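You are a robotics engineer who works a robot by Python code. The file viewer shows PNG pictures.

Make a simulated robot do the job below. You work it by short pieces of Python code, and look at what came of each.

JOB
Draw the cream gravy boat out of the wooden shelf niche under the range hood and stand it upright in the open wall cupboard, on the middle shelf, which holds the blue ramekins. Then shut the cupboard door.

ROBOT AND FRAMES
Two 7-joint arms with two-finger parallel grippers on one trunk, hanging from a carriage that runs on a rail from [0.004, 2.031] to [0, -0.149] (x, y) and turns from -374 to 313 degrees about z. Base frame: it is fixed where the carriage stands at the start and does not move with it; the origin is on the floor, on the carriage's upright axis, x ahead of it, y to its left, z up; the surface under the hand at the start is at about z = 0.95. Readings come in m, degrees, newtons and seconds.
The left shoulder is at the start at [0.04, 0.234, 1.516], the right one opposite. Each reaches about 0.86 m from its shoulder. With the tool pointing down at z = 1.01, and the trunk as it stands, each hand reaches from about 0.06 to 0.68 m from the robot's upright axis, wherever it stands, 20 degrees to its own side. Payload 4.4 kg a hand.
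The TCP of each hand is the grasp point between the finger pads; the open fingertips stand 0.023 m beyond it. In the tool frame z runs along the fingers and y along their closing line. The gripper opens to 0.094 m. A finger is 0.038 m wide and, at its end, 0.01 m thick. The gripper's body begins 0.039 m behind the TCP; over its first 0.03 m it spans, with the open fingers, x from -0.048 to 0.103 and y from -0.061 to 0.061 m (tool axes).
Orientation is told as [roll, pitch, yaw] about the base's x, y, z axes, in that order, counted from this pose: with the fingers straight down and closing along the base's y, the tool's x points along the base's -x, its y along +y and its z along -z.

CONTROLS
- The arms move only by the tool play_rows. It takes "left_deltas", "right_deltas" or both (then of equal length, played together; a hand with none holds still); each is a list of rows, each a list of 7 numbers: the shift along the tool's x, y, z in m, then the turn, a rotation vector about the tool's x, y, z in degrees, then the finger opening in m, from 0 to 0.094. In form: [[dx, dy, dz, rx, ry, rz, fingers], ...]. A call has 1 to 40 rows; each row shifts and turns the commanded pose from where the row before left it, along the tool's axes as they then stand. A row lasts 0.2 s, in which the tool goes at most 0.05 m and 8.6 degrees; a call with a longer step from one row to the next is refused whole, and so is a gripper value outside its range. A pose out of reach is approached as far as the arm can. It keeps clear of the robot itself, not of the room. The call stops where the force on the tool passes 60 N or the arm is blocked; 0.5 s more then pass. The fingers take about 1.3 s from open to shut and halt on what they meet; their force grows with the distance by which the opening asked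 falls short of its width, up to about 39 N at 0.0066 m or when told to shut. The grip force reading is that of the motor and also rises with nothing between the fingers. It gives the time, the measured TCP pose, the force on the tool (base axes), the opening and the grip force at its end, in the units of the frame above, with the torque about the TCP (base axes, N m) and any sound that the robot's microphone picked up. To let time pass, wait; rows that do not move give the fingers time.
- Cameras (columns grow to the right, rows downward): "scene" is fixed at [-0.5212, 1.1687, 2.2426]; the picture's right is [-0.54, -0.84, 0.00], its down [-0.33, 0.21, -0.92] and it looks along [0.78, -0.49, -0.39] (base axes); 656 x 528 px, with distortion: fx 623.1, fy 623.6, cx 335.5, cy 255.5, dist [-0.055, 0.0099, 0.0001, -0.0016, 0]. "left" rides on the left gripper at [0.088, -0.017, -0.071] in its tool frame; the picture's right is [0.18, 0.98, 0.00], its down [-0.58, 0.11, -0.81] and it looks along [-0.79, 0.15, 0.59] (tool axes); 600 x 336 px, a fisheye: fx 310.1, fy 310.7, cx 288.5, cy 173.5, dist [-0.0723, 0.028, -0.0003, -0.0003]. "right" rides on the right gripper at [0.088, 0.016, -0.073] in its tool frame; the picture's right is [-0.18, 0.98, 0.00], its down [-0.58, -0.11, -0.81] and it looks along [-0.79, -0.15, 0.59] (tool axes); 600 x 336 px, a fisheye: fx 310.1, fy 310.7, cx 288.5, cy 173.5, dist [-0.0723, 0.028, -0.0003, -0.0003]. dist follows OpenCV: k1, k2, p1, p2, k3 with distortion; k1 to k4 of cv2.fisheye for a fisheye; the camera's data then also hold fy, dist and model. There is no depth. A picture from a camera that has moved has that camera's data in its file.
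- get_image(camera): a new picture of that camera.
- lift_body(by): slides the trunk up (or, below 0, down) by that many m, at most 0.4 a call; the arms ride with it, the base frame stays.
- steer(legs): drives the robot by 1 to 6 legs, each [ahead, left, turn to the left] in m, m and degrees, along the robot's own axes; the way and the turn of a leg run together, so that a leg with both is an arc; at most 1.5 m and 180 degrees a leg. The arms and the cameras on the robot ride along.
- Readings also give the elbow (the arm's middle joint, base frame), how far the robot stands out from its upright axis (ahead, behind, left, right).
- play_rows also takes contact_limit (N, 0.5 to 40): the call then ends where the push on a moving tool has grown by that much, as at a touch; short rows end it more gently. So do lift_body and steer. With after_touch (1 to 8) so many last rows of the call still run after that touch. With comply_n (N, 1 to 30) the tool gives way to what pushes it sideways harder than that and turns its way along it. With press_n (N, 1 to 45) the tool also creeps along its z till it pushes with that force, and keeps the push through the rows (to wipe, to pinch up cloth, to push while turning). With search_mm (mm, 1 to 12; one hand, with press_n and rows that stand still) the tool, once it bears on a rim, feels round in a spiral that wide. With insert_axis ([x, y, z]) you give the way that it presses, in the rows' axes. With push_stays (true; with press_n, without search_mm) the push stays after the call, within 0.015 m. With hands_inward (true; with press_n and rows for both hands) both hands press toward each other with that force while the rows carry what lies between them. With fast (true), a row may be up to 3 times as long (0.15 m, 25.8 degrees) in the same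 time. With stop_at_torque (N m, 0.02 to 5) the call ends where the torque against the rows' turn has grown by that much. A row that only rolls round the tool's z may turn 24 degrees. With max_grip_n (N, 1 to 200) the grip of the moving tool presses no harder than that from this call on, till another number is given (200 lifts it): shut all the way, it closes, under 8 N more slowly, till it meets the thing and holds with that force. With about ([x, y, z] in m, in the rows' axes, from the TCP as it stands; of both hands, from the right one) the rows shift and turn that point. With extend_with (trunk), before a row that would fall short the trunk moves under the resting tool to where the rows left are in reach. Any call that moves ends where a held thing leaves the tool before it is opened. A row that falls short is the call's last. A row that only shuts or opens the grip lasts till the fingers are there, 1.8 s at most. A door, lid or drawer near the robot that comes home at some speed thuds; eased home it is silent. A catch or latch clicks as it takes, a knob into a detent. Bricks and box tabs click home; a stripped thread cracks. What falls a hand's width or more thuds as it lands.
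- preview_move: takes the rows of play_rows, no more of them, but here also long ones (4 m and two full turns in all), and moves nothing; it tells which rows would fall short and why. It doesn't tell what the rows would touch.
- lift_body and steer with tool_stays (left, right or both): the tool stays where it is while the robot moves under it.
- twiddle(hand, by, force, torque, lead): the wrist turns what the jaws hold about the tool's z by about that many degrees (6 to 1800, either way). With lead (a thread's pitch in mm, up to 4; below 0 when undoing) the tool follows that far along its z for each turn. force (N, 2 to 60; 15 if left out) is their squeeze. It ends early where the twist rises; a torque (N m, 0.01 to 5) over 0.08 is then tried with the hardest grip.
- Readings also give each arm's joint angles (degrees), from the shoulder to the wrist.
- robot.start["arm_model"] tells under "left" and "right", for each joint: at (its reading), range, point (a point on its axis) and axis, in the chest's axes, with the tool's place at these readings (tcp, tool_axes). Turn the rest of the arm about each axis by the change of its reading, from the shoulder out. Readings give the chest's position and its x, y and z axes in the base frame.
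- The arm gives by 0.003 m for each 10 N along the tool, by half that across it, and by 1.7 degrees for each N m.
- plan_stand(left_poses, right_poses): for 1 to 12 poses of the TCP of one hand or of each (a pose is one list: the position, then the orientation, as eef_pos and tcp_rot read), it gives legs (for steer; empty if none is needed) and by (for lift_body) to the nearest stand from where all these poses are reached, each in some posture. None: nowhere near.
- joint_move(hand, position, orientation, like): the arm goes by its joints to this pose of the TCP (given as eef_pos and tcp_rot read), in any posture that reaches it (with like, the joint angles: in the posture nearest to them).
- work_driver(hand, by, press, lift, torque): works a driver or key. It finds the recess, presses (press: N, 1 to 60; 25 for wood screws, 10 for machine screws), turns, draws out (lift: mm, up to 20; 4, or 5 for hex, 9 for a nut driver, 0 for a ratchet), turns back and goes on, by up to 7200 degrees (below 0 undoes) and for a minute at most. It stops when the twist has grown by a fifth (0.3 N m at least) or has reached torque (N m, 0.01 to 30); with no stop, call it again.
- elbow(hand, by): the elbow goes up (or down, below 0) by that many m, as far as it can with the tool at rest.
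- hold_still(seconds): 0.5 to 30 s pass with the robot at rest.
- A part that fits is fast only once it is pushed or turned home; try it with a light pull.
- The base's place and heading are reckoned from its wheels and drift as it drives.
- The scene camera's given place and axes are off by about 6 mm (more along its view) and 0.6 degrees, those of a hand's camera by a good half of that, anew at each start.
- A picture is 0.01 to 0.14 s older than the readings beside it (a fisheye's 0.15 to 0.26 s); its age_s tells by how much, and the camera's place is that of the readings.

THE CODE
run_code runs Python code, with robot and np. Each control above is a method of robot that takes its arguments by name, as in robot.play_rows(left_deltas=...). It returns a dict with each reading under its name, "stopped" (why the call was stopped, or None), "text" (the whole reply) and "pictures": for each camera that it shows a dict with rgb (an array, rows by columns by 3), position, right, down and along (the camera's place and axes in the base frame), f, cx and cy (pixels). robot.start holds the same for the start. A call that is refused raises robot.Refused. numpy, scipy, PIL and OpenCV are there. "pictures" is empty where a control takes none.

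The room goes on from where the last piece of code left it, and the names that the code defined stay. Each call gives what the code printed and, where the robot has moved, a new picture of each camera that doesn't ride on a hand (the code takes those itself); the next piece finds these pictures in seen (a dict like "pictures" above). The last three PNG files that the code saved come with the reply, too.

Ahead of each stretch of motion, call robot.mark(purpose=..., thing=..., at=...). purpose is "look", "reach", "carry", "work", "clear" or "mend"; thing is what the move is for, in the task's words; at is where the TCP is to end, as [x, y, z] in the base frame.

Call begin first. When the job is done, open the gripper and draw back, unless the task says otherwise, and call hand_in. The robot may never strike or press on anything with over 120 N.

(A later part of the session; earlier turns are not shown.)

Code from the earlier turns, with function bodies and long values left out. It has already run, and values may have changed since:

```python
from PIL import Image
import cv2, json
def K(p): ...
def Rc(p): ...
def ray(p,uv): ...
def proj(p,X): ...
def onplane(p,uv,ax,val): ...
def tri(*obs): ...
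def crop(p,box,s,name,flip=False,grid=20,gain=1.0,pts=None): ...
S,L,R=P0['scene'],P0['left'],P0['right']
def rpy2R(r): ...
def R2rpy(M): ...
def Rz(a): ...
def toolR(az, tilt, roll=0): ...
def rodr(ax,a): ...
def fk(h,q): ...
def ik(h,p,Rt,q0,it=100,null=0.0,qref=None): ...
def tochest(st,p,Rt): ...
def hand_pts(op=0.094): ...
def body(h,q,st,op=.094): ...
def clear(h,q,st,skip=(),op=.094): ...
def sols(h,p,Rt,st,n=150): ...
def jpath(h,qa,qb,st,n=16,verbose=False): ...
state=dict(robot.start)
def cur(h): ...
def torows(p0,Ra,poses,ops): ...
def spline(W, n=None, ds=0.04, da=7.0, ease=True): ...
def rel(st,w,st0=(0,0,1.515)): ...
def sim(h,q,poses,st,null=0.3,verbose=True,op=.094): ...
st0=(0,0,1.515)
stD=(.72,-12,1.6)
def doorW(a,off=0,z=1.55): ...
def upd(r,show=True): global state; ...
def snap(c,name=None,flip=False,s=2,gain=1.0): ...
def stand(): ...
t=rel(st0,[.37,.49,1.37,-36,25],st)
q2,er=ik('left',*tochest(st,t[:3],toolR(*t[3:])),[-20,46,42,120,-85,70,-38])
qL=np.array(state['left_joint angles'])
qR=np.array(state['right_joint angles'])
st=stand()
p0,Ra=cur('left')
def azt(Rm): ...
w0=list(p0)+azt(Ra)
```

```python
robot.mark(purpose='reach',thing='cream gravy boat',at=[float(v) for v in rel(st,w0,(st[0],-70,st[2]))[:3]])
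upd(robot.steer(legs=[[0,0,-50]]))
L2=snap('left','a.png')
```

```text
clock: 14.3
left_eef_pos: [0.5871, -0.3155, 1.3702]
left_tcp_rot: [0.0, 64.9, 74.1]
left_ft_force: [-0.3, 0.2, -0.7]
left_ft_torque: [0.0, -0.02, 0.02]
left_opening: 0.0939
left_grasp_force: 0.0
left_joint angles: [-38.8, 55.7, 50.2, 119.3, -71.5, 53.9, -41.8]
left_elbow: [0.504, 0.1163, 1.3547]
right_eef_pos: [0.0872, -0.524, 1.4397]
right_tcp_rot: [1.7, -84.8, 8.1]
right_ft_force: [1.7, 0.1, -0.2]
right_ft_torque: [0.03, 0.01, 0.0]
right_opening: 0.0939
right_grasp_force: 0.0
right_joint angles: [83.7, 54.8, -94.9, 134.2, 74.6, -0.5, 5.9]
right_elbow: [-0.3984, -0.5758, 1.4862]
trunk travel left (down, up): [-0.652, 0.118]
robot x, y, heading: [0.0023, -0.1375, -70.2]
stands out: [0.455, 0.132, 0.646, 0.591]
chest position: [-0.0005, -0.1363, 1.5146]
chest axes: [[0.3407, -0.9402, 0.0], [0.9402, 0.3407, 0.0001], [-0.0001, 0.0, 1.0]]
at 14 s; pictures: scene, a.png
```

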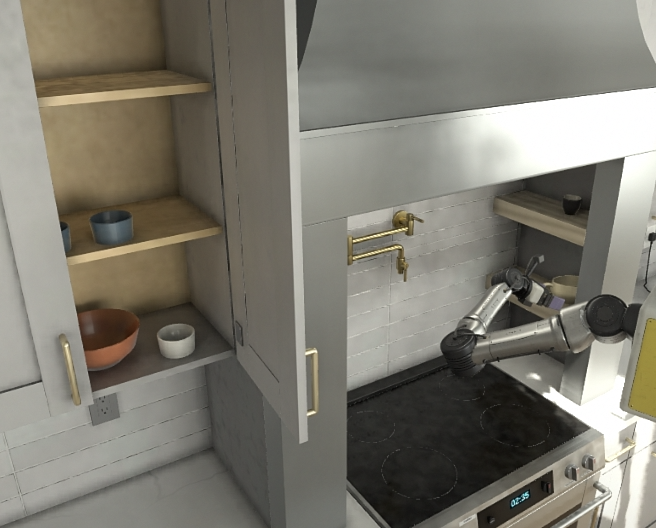

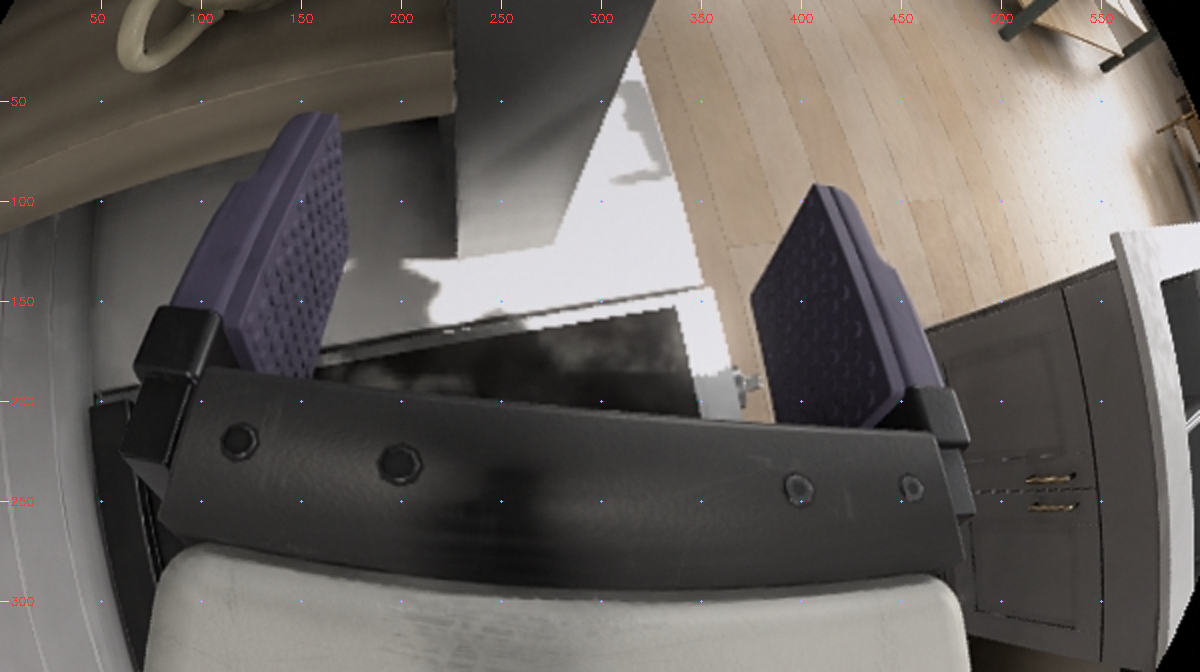

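```python
print('handle',tri((L2,(67,30)),(R,(110.7,126.5))),tri((L2,(64,26)),(R,(110.7,127.5))))
print('pillar',onplane(L2,(228,129),2,.95),onplane(L2,(277,122),2,.95),'shelf corner',tri((L2,(226,25)),(R,(90,73))),'island',onplane(L2,(556,117),2,.93))
def go(h,W,op,n=None,run=True,ds=.04,da=7.,ease=True,roll=False,**kw):
    p,Rm=cur(h);w=list(p)+azt(Rm)
    if roll:
        Rb=toolR(*w[3:5]);rl_=np.degrees(np.arctan2(Rb[:,1]@Rm[:,0],Rb[:,0]@Rm[:,0]));w.append(W[0][5]+((rl_-W[0][5]+180)%360-180))
    ps=spline([w]+[list(x) for x in W],n=n,ds=ds,da=da,ease=ease)
    rows=torows(p,Rm,ps,op)
    pv=robot.preview_move(**{h+'_deltas':rows})['text'];print(len(rows),pv)
    if not run:
        sim(h,np.array(state[h+'_joint angles']),ps,stand(),op=op if np.isscalar(op) else op[-1]);return ps
    if pv.startswith('every'): return upd(robot.play_rows(**{h+'_deltas':rows},**kw))
W=[[.68,-.365,1.37,-113,18],[.75,-.43,1.37,-120,13]]
go('left',W,.07,run=False)
robot.mark(purpose='reach',thing='cream gravy boat',at=W[-1][:3])
go('left',W,.07,ds=.03)
L3=snap('left','a.png',gain=1.3)
```

```text
handle (array([ 0.758 , -0.5126,  1.2593]), [0.002, 0.002]) (array([ 0.798 , -0.5682,  1.211 ]), [0.0007, 0.0007])
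pillar [ 0.5937 -0.4742  0.95  ] [ 0.5029 -0.4737  0.95  ] shelf corner (array([ 0.5919, -0.4808,  1.2441]), [0.0001, 0.0001]) island [-0.5527 -0.4189  0.93  ]
8 every row is in reach
0 [ 0.6  -0.32  1.37] [-33.  54.  48. 117. -72.  58. -43.] 0.0 [0.5  0.1  1.34] (0.129, 'pilR', 'hand')
3 [ 0.68 -0.36  1.37] [-12.  60.  32.  94. -60.  65. -60.] 0.0 [0.54 0.03 1.34] (0.104, 'shR2', 'hand')
6 [ 0.74 -0.42  1.37] [ 22.  63.   2.  65. -51.  76. -76.] 0.0 [ 0.58 -0.07  1.37] (0.05, 'shR2', 'hand')
7 [ 0.75 -0.43  1.37] [ 27.  62.  -2.  60. -51.  78. -77.] 0.0 [ 0.58 -0.08  1.37] (0.043, 'shR2', 'hand')
9 every row is in reach
clock: 16.5
left_eef_pos: [0.7499, -0.4322, 1.37]
left_tcp_rot: [-0.7, 77.1, 58.9]
left_ft_force: [-0.1, -1.3, -0.1]
left_ft_torque: [0.01, -0.03, -0.01]
left_opening: 0.07
left_grasp_force: 0.1
left_joint angles: [27.6, 62.5, -3.8, 59.9, -49.8, 77.7, -78.2]
left_elbow: [0.5822, -0.0863, 1.3714]
right_eef_pos: [0.087, -0.5243, 1.4397]
right_tcp_rot: [1.7, -84.8, 8.1]
right_ft_force: [0.1, 0.1, -0.6]
right_ft_torque: [0.02, 0.0, -0.01]
right_opening: 0.0939
right_grasp_force: 0.0
right_joint angles: [83.7, 54.8, -94.9, 134.2, 74.6, -0.5, 5.9]
right_elbow: [-0.3975, -0.5758, 1.4854]
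left joints allow a turn about the tool's z of: [100.0, -260.0]
trunk travel left (down, up): [-0.652, 0.118]
robot x, y, heading: [0.0024, -0.1375, -70.2]
stands out: [0.585, 0.094, 0.789, 0.591]
chest position: [-0.0006, -0.1364, 1.5147]
chest axes: [[0.3404, -0.9403, 0.0001], [0.9403, 0.3404, 0.0], [0.0, 0.0001, 1.0]]
at 17 s; pictures: scene, a.png
```

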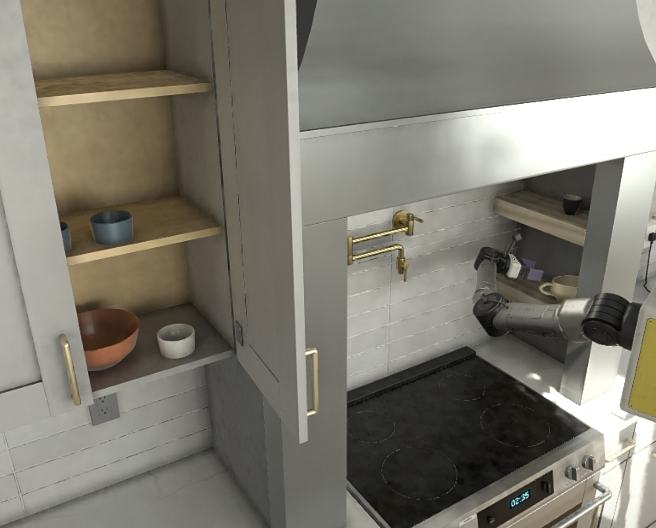

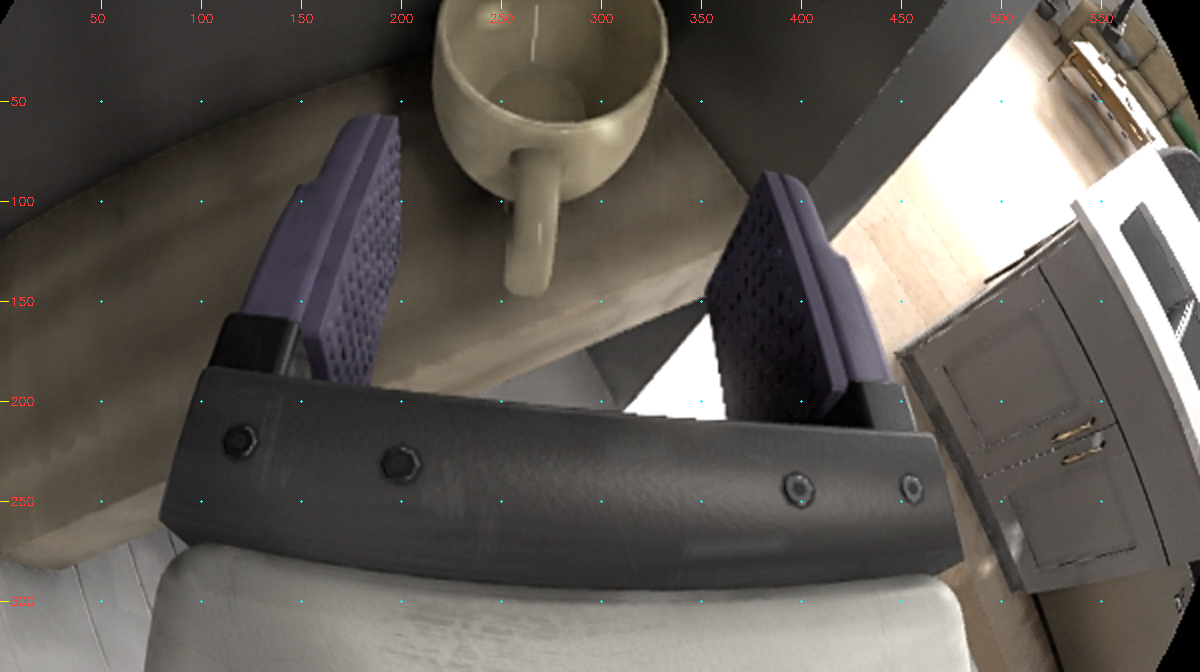

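```python
crop(L3,(200,0,350,160),6,'a.png',grid=10,gain=1.7)
crop(L2,(45,0,155,60),10,'b.png',grid=10,gain=2.2)
for z in(1.28,1.29,1.30,1.31):
    print(z,[np.round(onplane(L3,uv,2,z),4) for uv in[(268.5,78),(263,146)]],np.round(onplane(L2,(64,33),2,z),4),np.round(onplane(R,(113,125),2,z),4))
for z in (1.31,1.32):
  print([np.round(onplane(L3,uv,2,z),4) for uv in[(220,15),(236,48),(272,62),(315,53),(332,20)]])
print('shelf edge',[np.round(onplane(L3,uv,2,1.245),4) for uv in[(200,183),(340,130),(0,273),(333,44),(180,38),(20,110),(374,97)]])
```

```text
1.28 [array([ 0.6948, -0.5356,  1.28  ]), array([ 0.726 , -0.4803,  1.28  ])] [ 0.7481 -0.488   1.28  ] [ 0.7384 -0.4818  1.28  ]
1.29 [array([ 0.6997, -0.5283,  1.29  ]), array([ 0.7292, -0.476 ,  1.29  ])] [ 0.7413 -0.4783  1.29  ] [ 0.7307 -0.4713  1.29  ]
1.3 [array([ 0.7045, -0.5211,  1.3   ]), array([ 0.7325, -0.4716,  1.3   ])] [ 0.7344 -0.4687  1.3   ] [ 0.7231 -0.4608  1.3   ]
1.31 [array([ 0.7094, -0.5139,  1.31  ]), array([ 0.7357, -0.4673,  1.31  ])] [ 0.7275 -0.459   1.31  ] [ 0.7155 -0.4502  1.31  ]
[array([ 0.7161, -0.5944,  1.31  ]), array([ 0.719 , -0.5502,  1.31  ]), array([ 0.7002, -0.5271,  1.31  ]), array([ 0.664 , -0.5257,  1.31  ]), array([ 0.6251, -0.5598,  1.31  ])]
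[array([ 0.7206, -0.5823,  1.32  ]), array([ 0.7233, -0.5407,  1.32  ]), array([ 0.7057, -0.5191,  1.32  ]), array([ 0.6717, -0.5178,  1.32  ]), array([ 0.6351, -0.5498,  1.32  ])]
shelf edge [array([ 0.7748, -0.486 ,  1.245 ]), array([ 0.6426, -0.4837,  1.245 ]), array([ 0.9919, -0.485 ,  1.245 ]), array([ 0.585 , -0.5848,  1.245 ]), array([ 0.7413, -0.6521,  1.245 ]), array([ 0.943 , -0.6497,  1.245 ]), array([ 0.5843, -0.5044,  1.245 ])]
at 17 s; pictures: a.png, b.png
```

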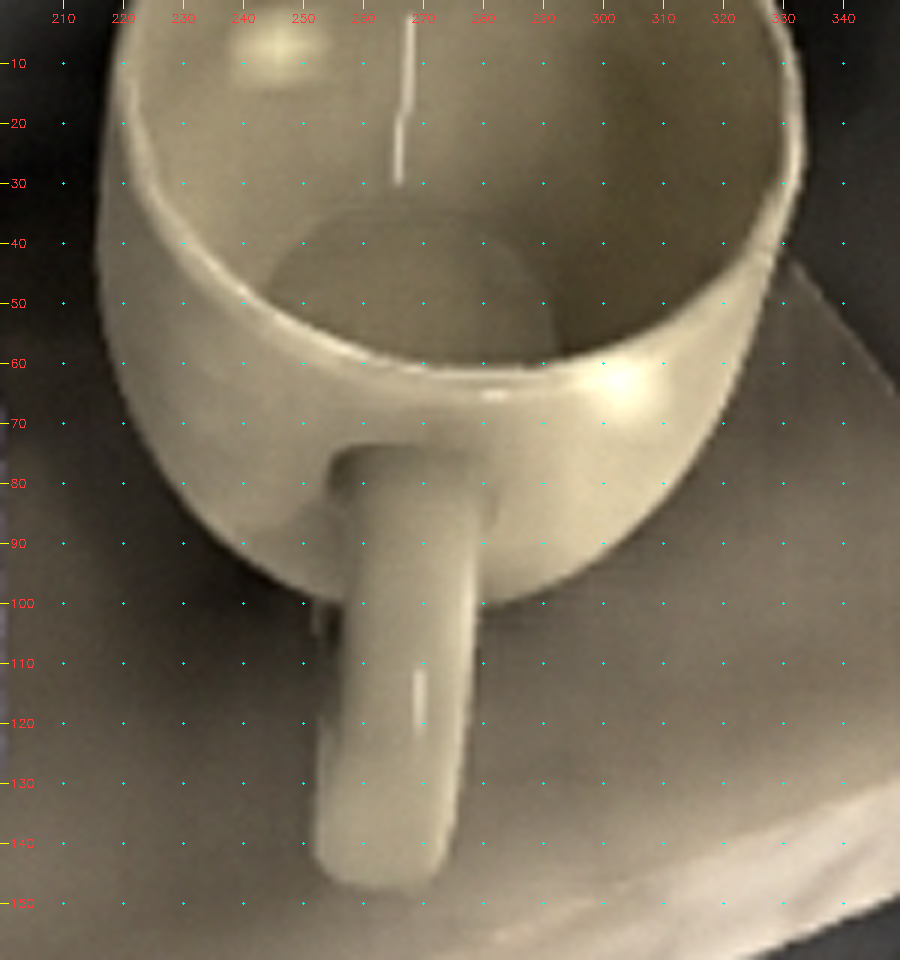

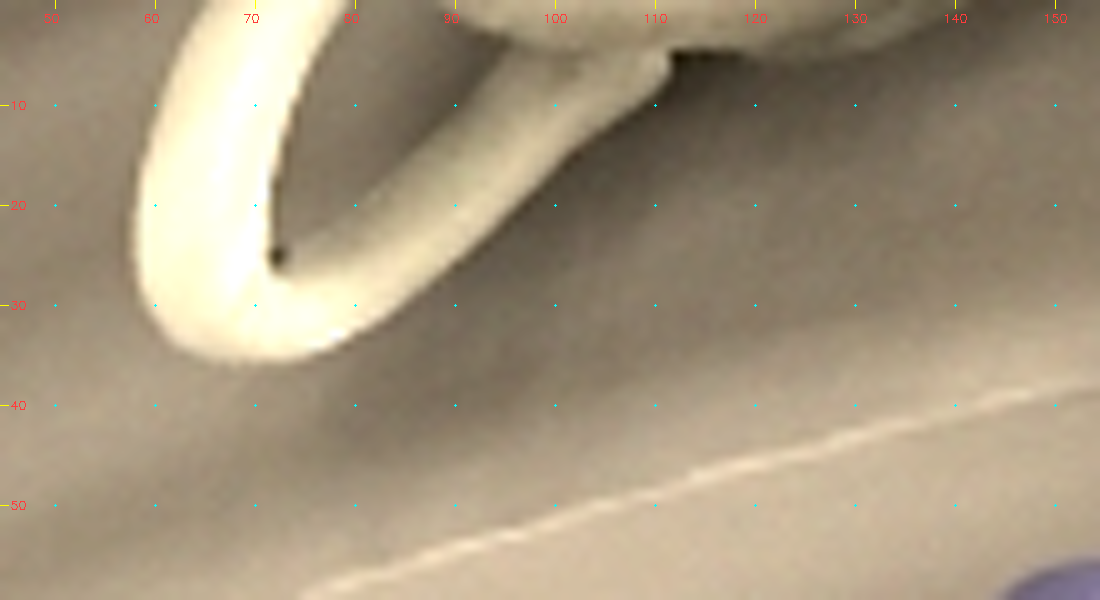

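```python
H0=np.array([.7305,-.474,0]);azb=-119.5
ub=np.array([np.cos(np.radians(azb)),np.sin(np.radians(azb)),0]);nb=np.cross([0,0,1],ub)
def rect(p,off=np.zeros(3),gain=1.6):
    u=np.arange(-.03,.22,.00025);z=np.arange(1.34,1.23,-.00025)
    U,Z=np.meshgrid(u,z);X=H0+off+U[...,None]*ub+Z[...,None]*np.array([0,0,1.])
    uv=proj(p,X.reshape(-1,3)).reshape(*U.shape,2).astype(np.float32)
    a=np.clip(cv2.remap(p['rgb'],uv[...,0],uv[...,1],cv2.INTER_CUBIC)*gain,0,255).astype(np.uint8)
    for uu in np.arange(-.02,.22,.02):
        c=int((uu+.03)/.00025);cv2.line(a,(c,0),(c,a.shape[0]),(0,160,255),1);cv2.putText(a,'%.2f'%uu,(c+2,12),0,.4,(255,0,0),1)
    for zz in np.arange(1.24,1.34,.02):
        r=int((1.34-zz)/.00025);cv2.line(a,(0,r),(a.shape[1],r),(0,160,255),1);cv2.putText(a,'%.2f'%zz,(2,r-2),0,.4,(255,0,0),1)
    return a
Image.fromarray(np.vstack([rect(L2,gain=2),rect(R),rect(S)])).save('a.png')
for uv in[(263,147),(268.5,76),(270,62)]:
    print(uv,[(z,round((onplane(L3,uv,2,z)-H0)@ub,4),round((onplane(L3,uv,2,z)-H0)@nb,4)) for z in(1.28,1.29,1.3,1.315)])
for uv in[(257,120),(277,120),(258.5,90),(279,90),(252,140),(274,140)]:
    X=onplane(L3,uv,2,1.30);print(uv,round((X-H0)@ub,4),round((X-H0)@nb,4))
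for z in(1.24,1.245,1.25):print(z,onplane(L2,(110,49),2,z),onplane(L3,(290,152),2,z),onplane(R,(110,103),2,z))
```

```text
(263, 147) [(1.28, np.float64(0.0069), np.float64(-0.0009)), (1.29, np.float64(0.0016), np.float64(-0.0002)), (1.3, np.float64(-0.0037), np.float64(0.0005)), (1.315, np.float64(-0.0117), np.float64(0.0016))]
(268.5, 76) [(1.28, np.float64(0.0734), np.float64(-0.0006)), (1.29, np.float64(0.0646), np.float64(0.0001)), (1.3, np.float64(0.0558), np.float64(0.0007)), (1.315, np.float64(0.0426), np.float64(0.0018))]
(270, 62) [(1.28, np.float64(0.0898), np.float64(-0.0008)), (1.29, np.float64(0.0802), np.float64(-0.0001)), (1.3, np.float64(0.0705), np.float64(0.0006)), (1.315, np.float64(0.0561), np.float64(0.0016))]
(257, 120) 0.0159 0.0059
(277, 120) 0.0177 -0.0074
(258.5, 90) 0.0414 0.0069
(279, 90) 0.0436 -0.0076
(252, 140) 0.0005 0.0079
(274, 140) 0.0021 -0.0062
1.24 [ 0.711  -0.4827  1.24  ] [ 0.6941 -0.4835  1.24  ] [ 0.6969 -0.4843  1.24  ]
1.245 [ 0.7089 -0.4788  1.245 ] [ 0.6962 -0.4816  1.245 ] [ 0.6937 -0.4794  1.245 ]
1.25 [ 0.7068 -0.4749  1.25  ] [ 0.6982 -0.4797  1.25  ] [ 0.6906 -0.4745  1.25  ]
at 17 s; pictures: a.png
```

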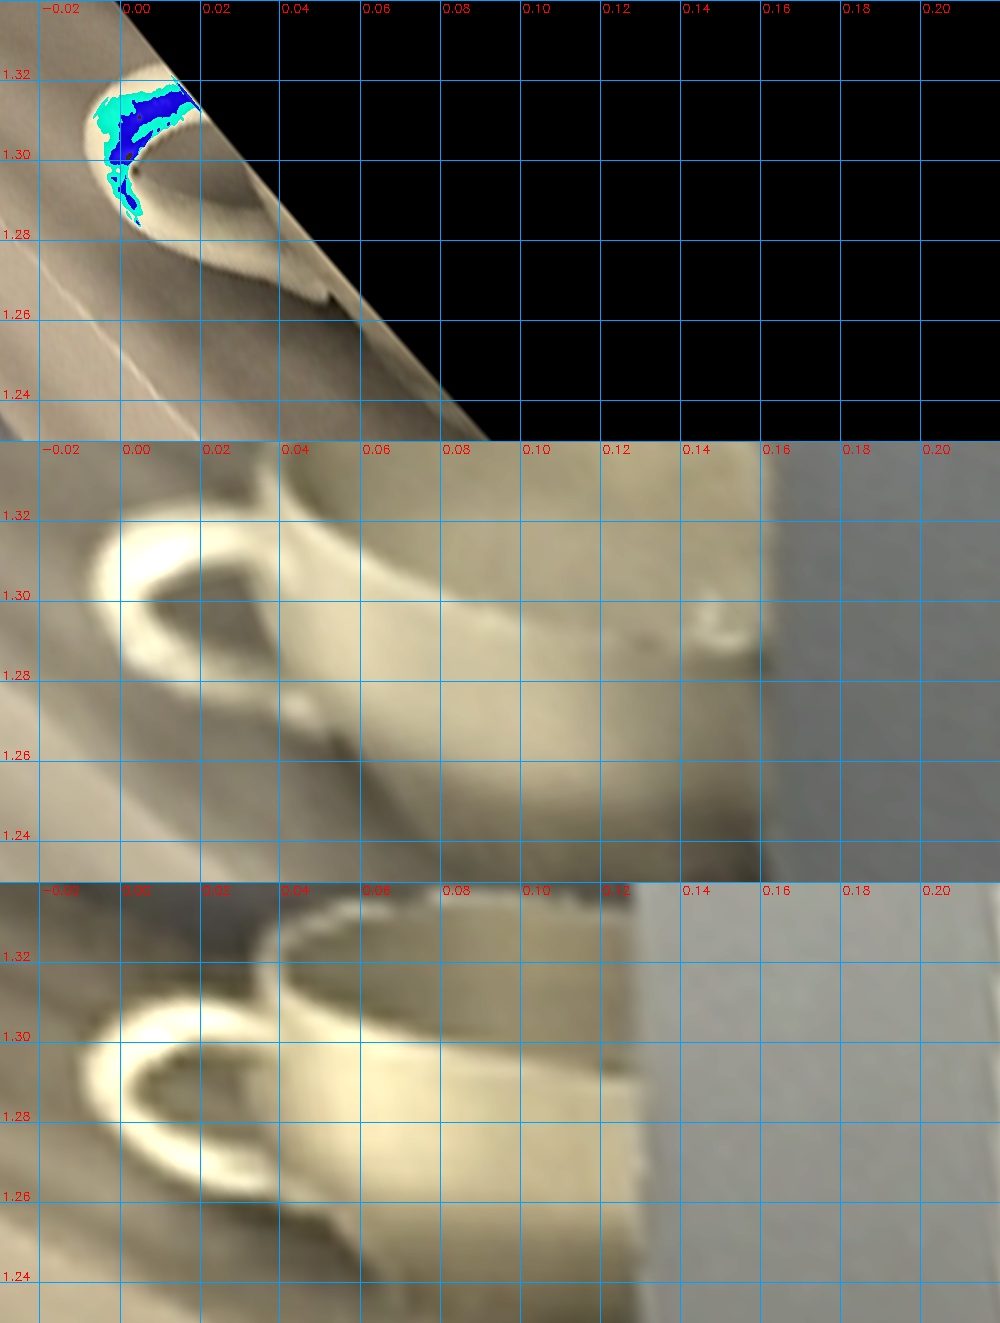

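```python
p,Rm=cur('left')
pts=[p+Rm@np.array([x,y,z]) for x in(-.019,.019) for y in(-.035,.035) for z in(.023,0,-.02)]
uv=proj(L3,pts);print(uv)
crop(L3,(110,40,460,230),4,'a.png',pts=uv,grid=10,gain=1.5)
```

```text
[[204.9251 138.9364]
 [195.8895 179.8336]
 [187.8633 222.4725]
 [350.5538 156.5728]
 [356.411  196.7676]
 [361.4582 237.6409]
 [204.4778  72.3105]
 [190.4579 113.2034]
 [176.0723 161.8261]
 [380.229   98.7023]
 [392.9541 140.476 ]
 [405.161  187.3712]]
at 17 s; pictures: a.png
```

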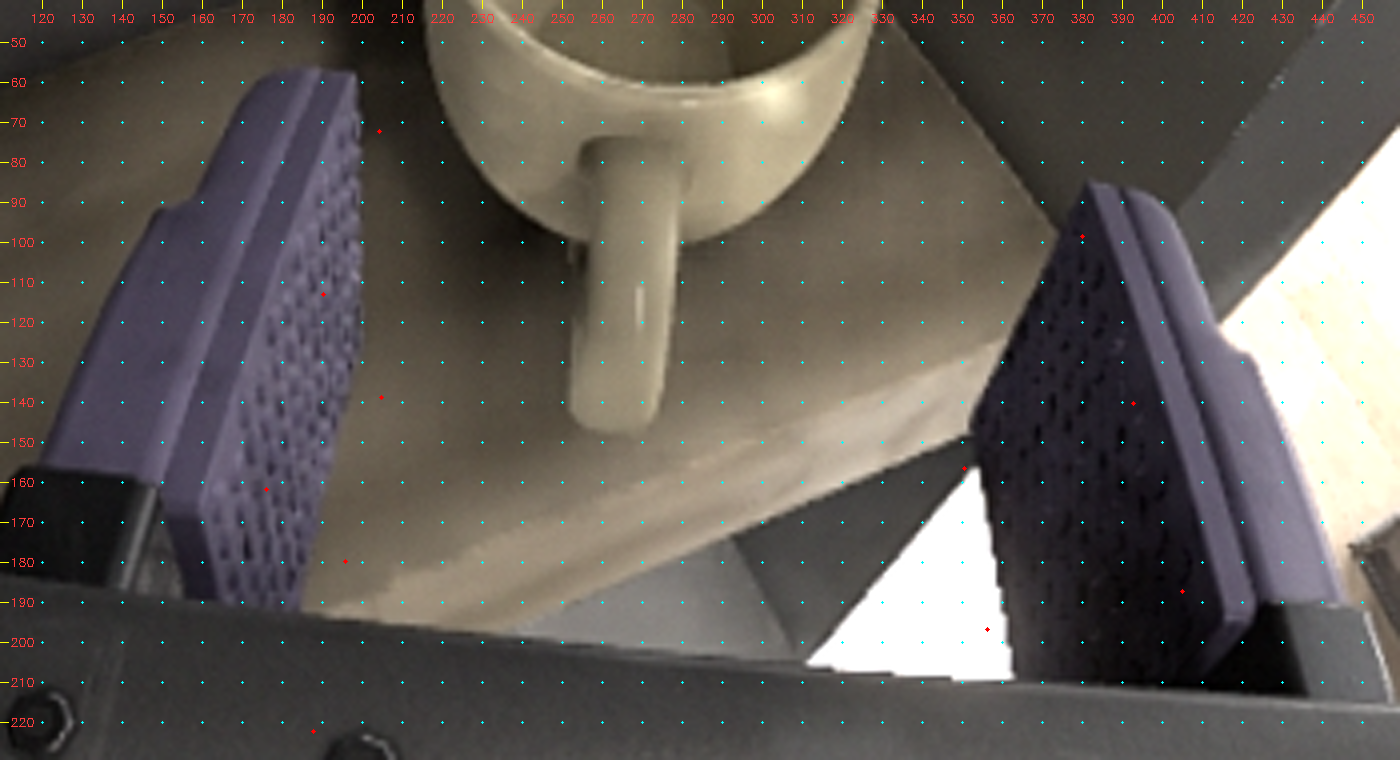

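```python
G=H0+0.003*ub+0.0003*nb+[0,0,1.303];print(G)
robot.mark(purpose='reach',thing='cream gravy boat',at=[float(v) for v in G])
mid=G-0.028*ub+[0,0,.02]
go('left',[list(mid)+[azb,18.5],list(G)+[azb,20]],.045,ds=.016)
L4=snap('left','a.png',gain=1.4)
```

```text
[ 0.7293 -0.4768  1.303 ]
8 every row is in reach
clock: 18.5
left_eef_pos: [0.7288, -0.4751, 1.3029]
left_tcp_rot: [-0.2, 70.1, 60.6]
left_ft_force: [0.0, 0.6, 0.0]
left_ft_torque: [0.0, 0.04, -0.01]
left_opening: 0.0451
left_grasp_force: 0.0
left_joint angles: [31.0, 57.4, -11.2, 58.5, -58.0, 72.5, -79.1]
left_elbow: [0.5741, -0.1115, 1.3536]
right_eef_pos: [0.087, -0.5241, 1.4397]
right_tcp_rot: [1.8, -84.8, 8.0]
right_ft_force: [0.1, -0.2, -0.3]
right_ft_torque: [0.01, 0.01, 0.01]
right_opening: 0.0939
right_grasp_force: 0.0
right_joint angles: [83.7, 54.8, -94.9, 134.2, 74.6, -0.5, 5.9]
right_elbow: [-0.3977, -0.5751, 1.4854]
left joints allow a turn about the tool's z of: [90.0, -260.0]
trunk travel left (down, up): [-0.652, 0.118]
robot x, y, heading: [0.0024, -0.1375, -70.2]
stands out: [0.612, 0.094, 0.75, 0.591]
chest position: [-0.0006, -0.1363, 1.5146]
chest axes: [[0.3404, -0.9403, 0.0], [0.9403, 0.3404, 0.0], [0.0001, 0.0, 1.0]]
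at 18 s; pictures: scene, a.png
```

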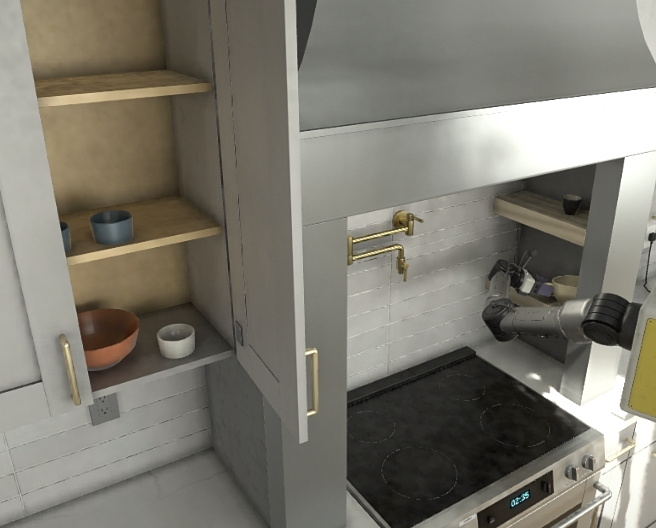

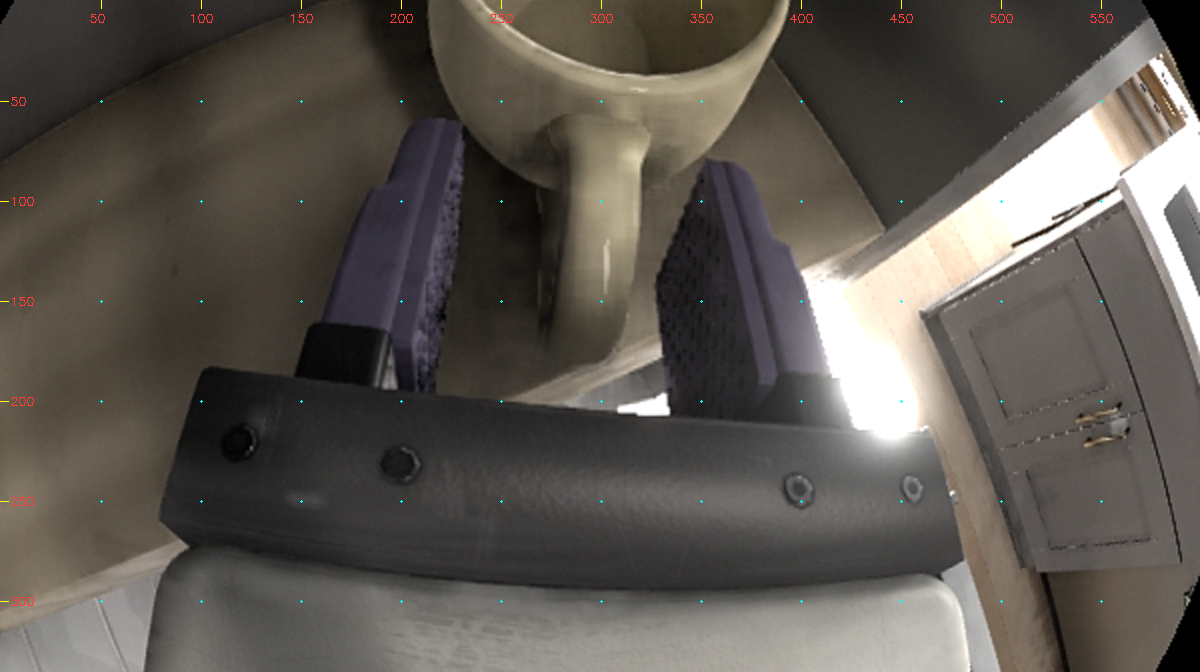

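```python
p,Rm=cur('left')
crop(L4,(190,20,400,210),5,'a.png',grid=10,gain=1.9)
for uv,z in[((283,85),1.313),((320,90),1.313),((281,130),1.313),((317,133),1.313),((274,170),1.303),((309,173),1.303),((299,60),1.316),((305,38),1.33)]:
    print(uv,Rm.T@(onplane(L4,uv,2,z)-p))
print(tri((L4,(299,58)),(L3,(268,74))),tri((L4,(305,37)),(L3,(271,62))))
```

```text
(283, 85) [ 0.0195 -0.0066  0.0242]
(320, 90) [0.0196 0.0077 0.0245]
(281, 130) [ 0.0131 -0.006   0.0066]
(317, 133) [0.0134 0.0069 0.0072]
(274, 170) [-0.0002 -0.0062 -0.0009]
(309, 173) [-0.0001  0.0069 -0.0006]
(299, 60) [ 0.026  -0.0016  0.0335]
(305, 38) [ 0.0391 -0.0023  0.0283]
(array([ 0.7161, -0.5052,  1.3268]), [0.0003, 0.0003]) (array([ 0.7132, -0.509 ,  1.3331]), [0.0002, 0.0002])
at 18 s; pictures: a.png
```

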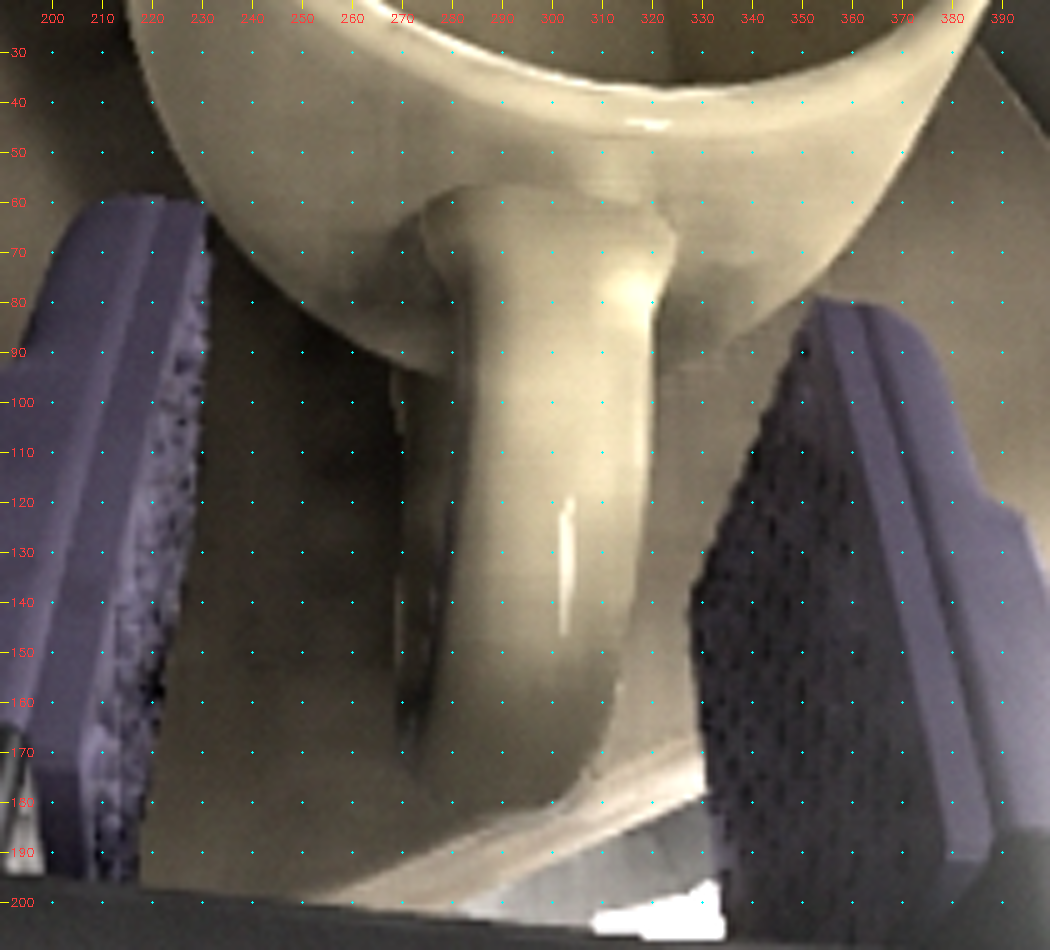

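```python
r=upd(robot.play_rows(left_deltas=[[0,0.001,0,0,0,0,0.03],[0,0,0,0,0,0,0.0]]),False)
print({k:r[k] for k in r if k.startswith('left_')},r['stopped'])
L5=snap('left','a.png',gain=1.4)
pG,RG=cur('left')
if 0.007<r['left_opening']<0.022:
    tgt=pG-0.012*ub+[0,0,.022]
    robot.mark(purpose='carry',thing='cream gravy boat',at=[float(v) for v in tgt])
    go('left',[list(tgt)+azt(RG)],0.0,n=4)
    L6=snap('left','b.png',gain=1.4)
```

```text
{'left_eef_pos': [0.7272, -0.4754, 1.3035], 'left_tcp_rot': [0.8, 69.9, 61.4], 'left_ft_force': [0.1, -0.2, 0.7], 'left_ft_torque': [0.06, 0.08, 0.01], 'left_opening': 0.017, 'left_grasp_force': 39.0, 'left_joint angles': [30.6, 57.7, -11.2, 59.1, -57.9, 72.4, -78.4], 'left_elbow': [0.5752, -0.1105, 1.3528]} None
4 every row is in reach
clock: 20.8
left_eef_pos: [0.7326, -0.4631, 1.3235]
left_tcp_rot: [-0.4, 69.9, 60.2]
left_ft_force: [0.1, 0.0, -3.6]
left_ft_torque: [0.06, -0.04, 0.01]
left_opening: 0.017
left_grasp_force: 39.2
left_joint angles: [29.7, 60.1, -10.1, 61.0, -56.8, 72.9, -77.2]
left_elbow: [0.5786, -0.0978, 1.3648]
right_eef_pos: [0.0869, -0.5241, 1.4397]
right_tcp_rot: [1.7, -84.7, 8.1]
right_ft_force: [0.7, -0.4, 0.2]
right_ft_torque: [0.01, 0.0, -0.04]
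right_opening: 0.0939
right_grasp_force: 0.0
right_joint angles: [83.7, 54.8, -94.9, 134.2, 74.6, -0.5, 5.9]
right_elbow: [-0.3977, -0.5751, 1.4854]
left joints allow a turn about the tool's z of: [100.0, -260.0]
trunk travel left (down, up): [-0.652, 0.118]
robot x, y, heading: [0.0024, -0.1375, -70.2]
stands out: [0.59, 0.094, 0.758, 0.591]
chest position: [-0.0007, -0.1363, 1.5146]
chest axes: [[0.3404, -0.9403, -0.0002], [0.9403, 0.3404, -0.0002], [0.0002, -0.0001, 1.0]]
at 21 s; pictures: scene, a.png, b.png
```

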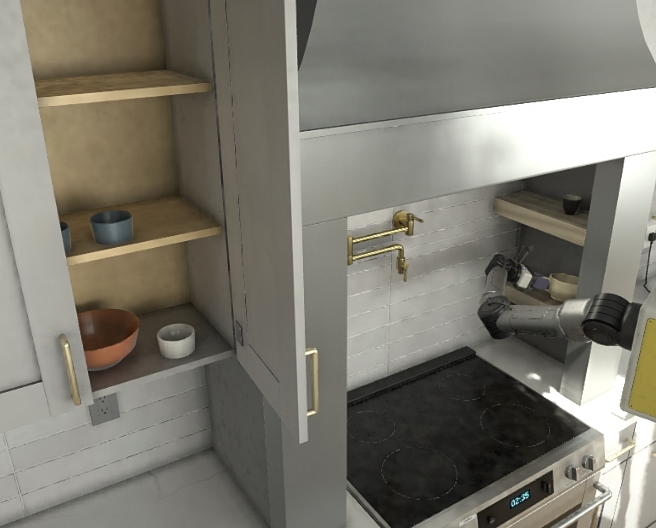

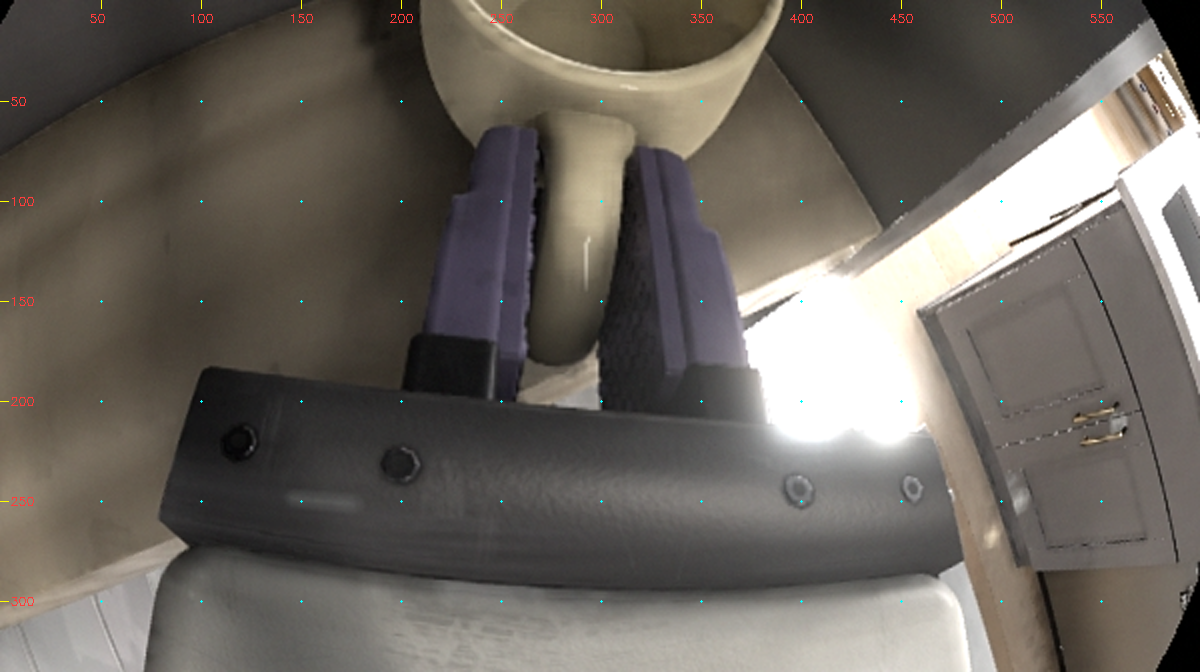

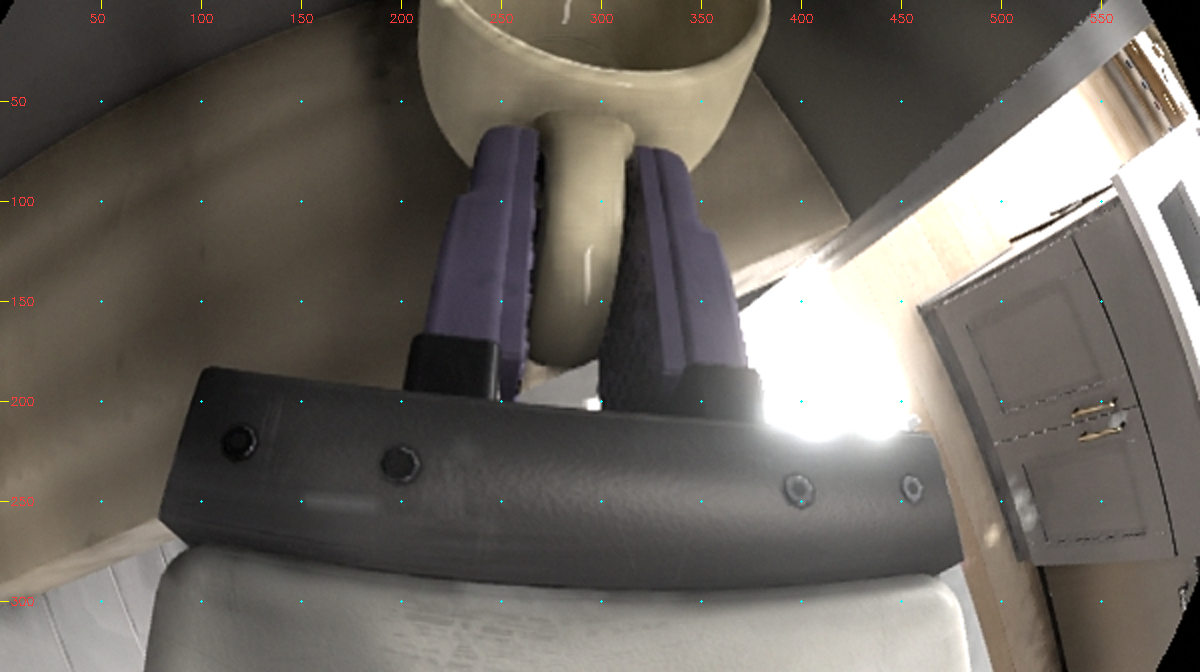

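```python
r=robot.hold_still(seconds=1.0);upd(r,False)
print({k:r[k] for k in r if k.startswith('left')})
L7=snap('left');S7=snap('scene')
ims=[]
for p_ in(L5,L6,L7):
    crop(p_,(190,0,410,200),3,'t.png',grid=20,gain=1.8);ims.append(np.array(Image.open('t.png')))
Image.fromarray(np.hstack(ims)).save('a.png')
ims=[]
for p_ in(S,S7):
    crop(p_,(510,250,600,320),9,'t.png',grid=10,gain=1.4);ims.append(np.array(Image.open('t.png')))
Image.fromarray(np.hstack(ims)).save('b.png')
import os;os.remove('t.png')
```

```text
{'left_eef_pos': [0.7327, -0.4631, 1.3234], 'left_tcp_rot': [-0.4, 70.0, 60.2], 'left_ft_force': [-0.3, -1.5, -2.6], 'left_mean force': [-0.1, -0.27, -2.24], 'left_ft_torque': [0.06, -0.05, -0.03], 'left_opening': 0.017, 'left_grasp_force': 38.6, 'left_joint angles': [29.7, 60.0, -10.0, 61.0, -56.8, 72.9, -77.2], 'left_elbow': [0.5778, -0.0977, 1.3622]}
at 22 s; pictures: scene, a.png, b.png
```

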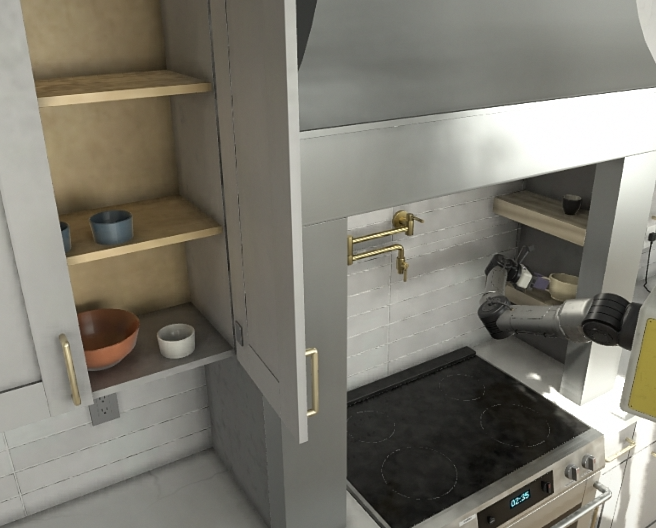

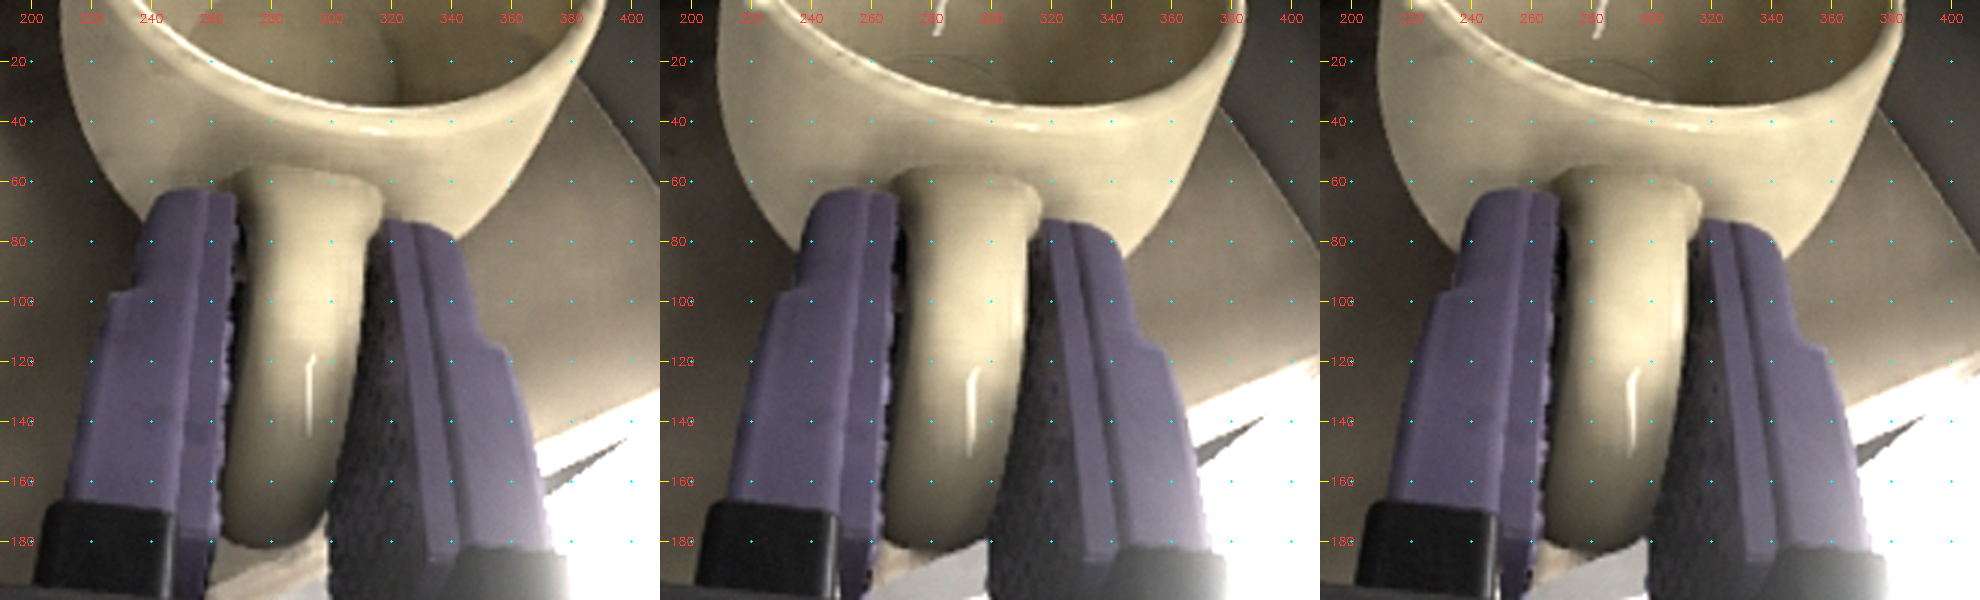

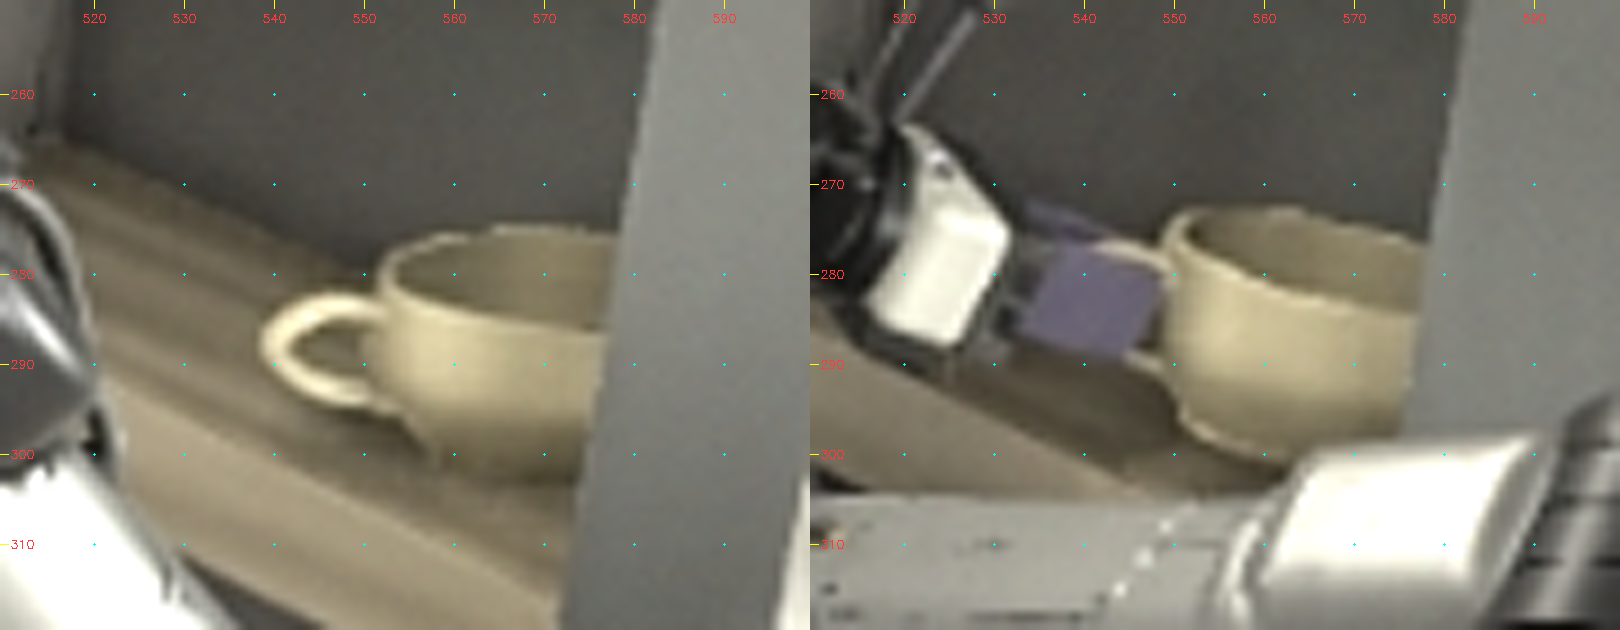

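```python
p,Rm=cur('left')
tg=np.array([p[0],p[1],1.3035])
robot.mark(purpose='mend',thing='cream gravy boat',at=[float(v) for v in tg-0.007*ub])
rows=torows(p,Rm,spline([list(p)+azt(Rm),list(tg)+[azb,20]],n=5),0.0)+[[0,0,0,0,0,0,0.03]]
r=upd(robot.play_rows(left_deltas=rows),False);print({k:r[k] for k in r if k.startswith('left_')},r['stopped'])
p,Rm=cur('left')
tg2=tg-0.007*ub+[0,0,.001]
r=upd(robot.play_rows(left_deltas=torows(p,Rm,spline([list(p)+azt(Rm),list(tg2)+[azb,15]],n=3),0.03)),False);print({k:r[k] for k in r if k.startswith('left_')},r['stopped'])
L8=snap('left');S8=snap('scene')
crop(L8,(190,0,410,200),5,'a.png',grid=10,gain=1.8)
crop(S8,(510,250,600,320),10,'b.png',grid=10,gain=1.4)
```

```text
{'left_eef_pos': [0.7329, -0.4632, 1.3026], 'left_tcp_rot': [0.7, 69.6, 61.4], 'left_ft_force': [-0.1, 0.3, 0.9], 'left_ft_torque': [-0.01, 0.02, 0.01], 'left_opening': 0.0298, 'left_grasp_force': 0.2, 'left_joint angles': [29.6, 58.7, -10.6, 58.7, -57.0, 73.3, -79.2], 'left_elbow': [0.5744, -0.1037, 1.3557]} None
{'left_eef_pos': [0.7371, -0.4584, 1.3066], 'left_tcp_rot': [-0.4, 75.4, 60.0], 'left_ft_force': [0.4, 0.1, -0.6], 'left_ft_torque': [-0.02, -0.02, 0.01], 'left_opening': 0.0298, 'left_grasp_force': 0.2, 'left_joint angles': [28.3, 57.4, -7.3, 56.7, -53.1, 74.8, -82.8], 'left_elbow': [0.5703, -0.105, 1.3503]} None
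at 25 s; pictures: scene, a.png, b.png
```

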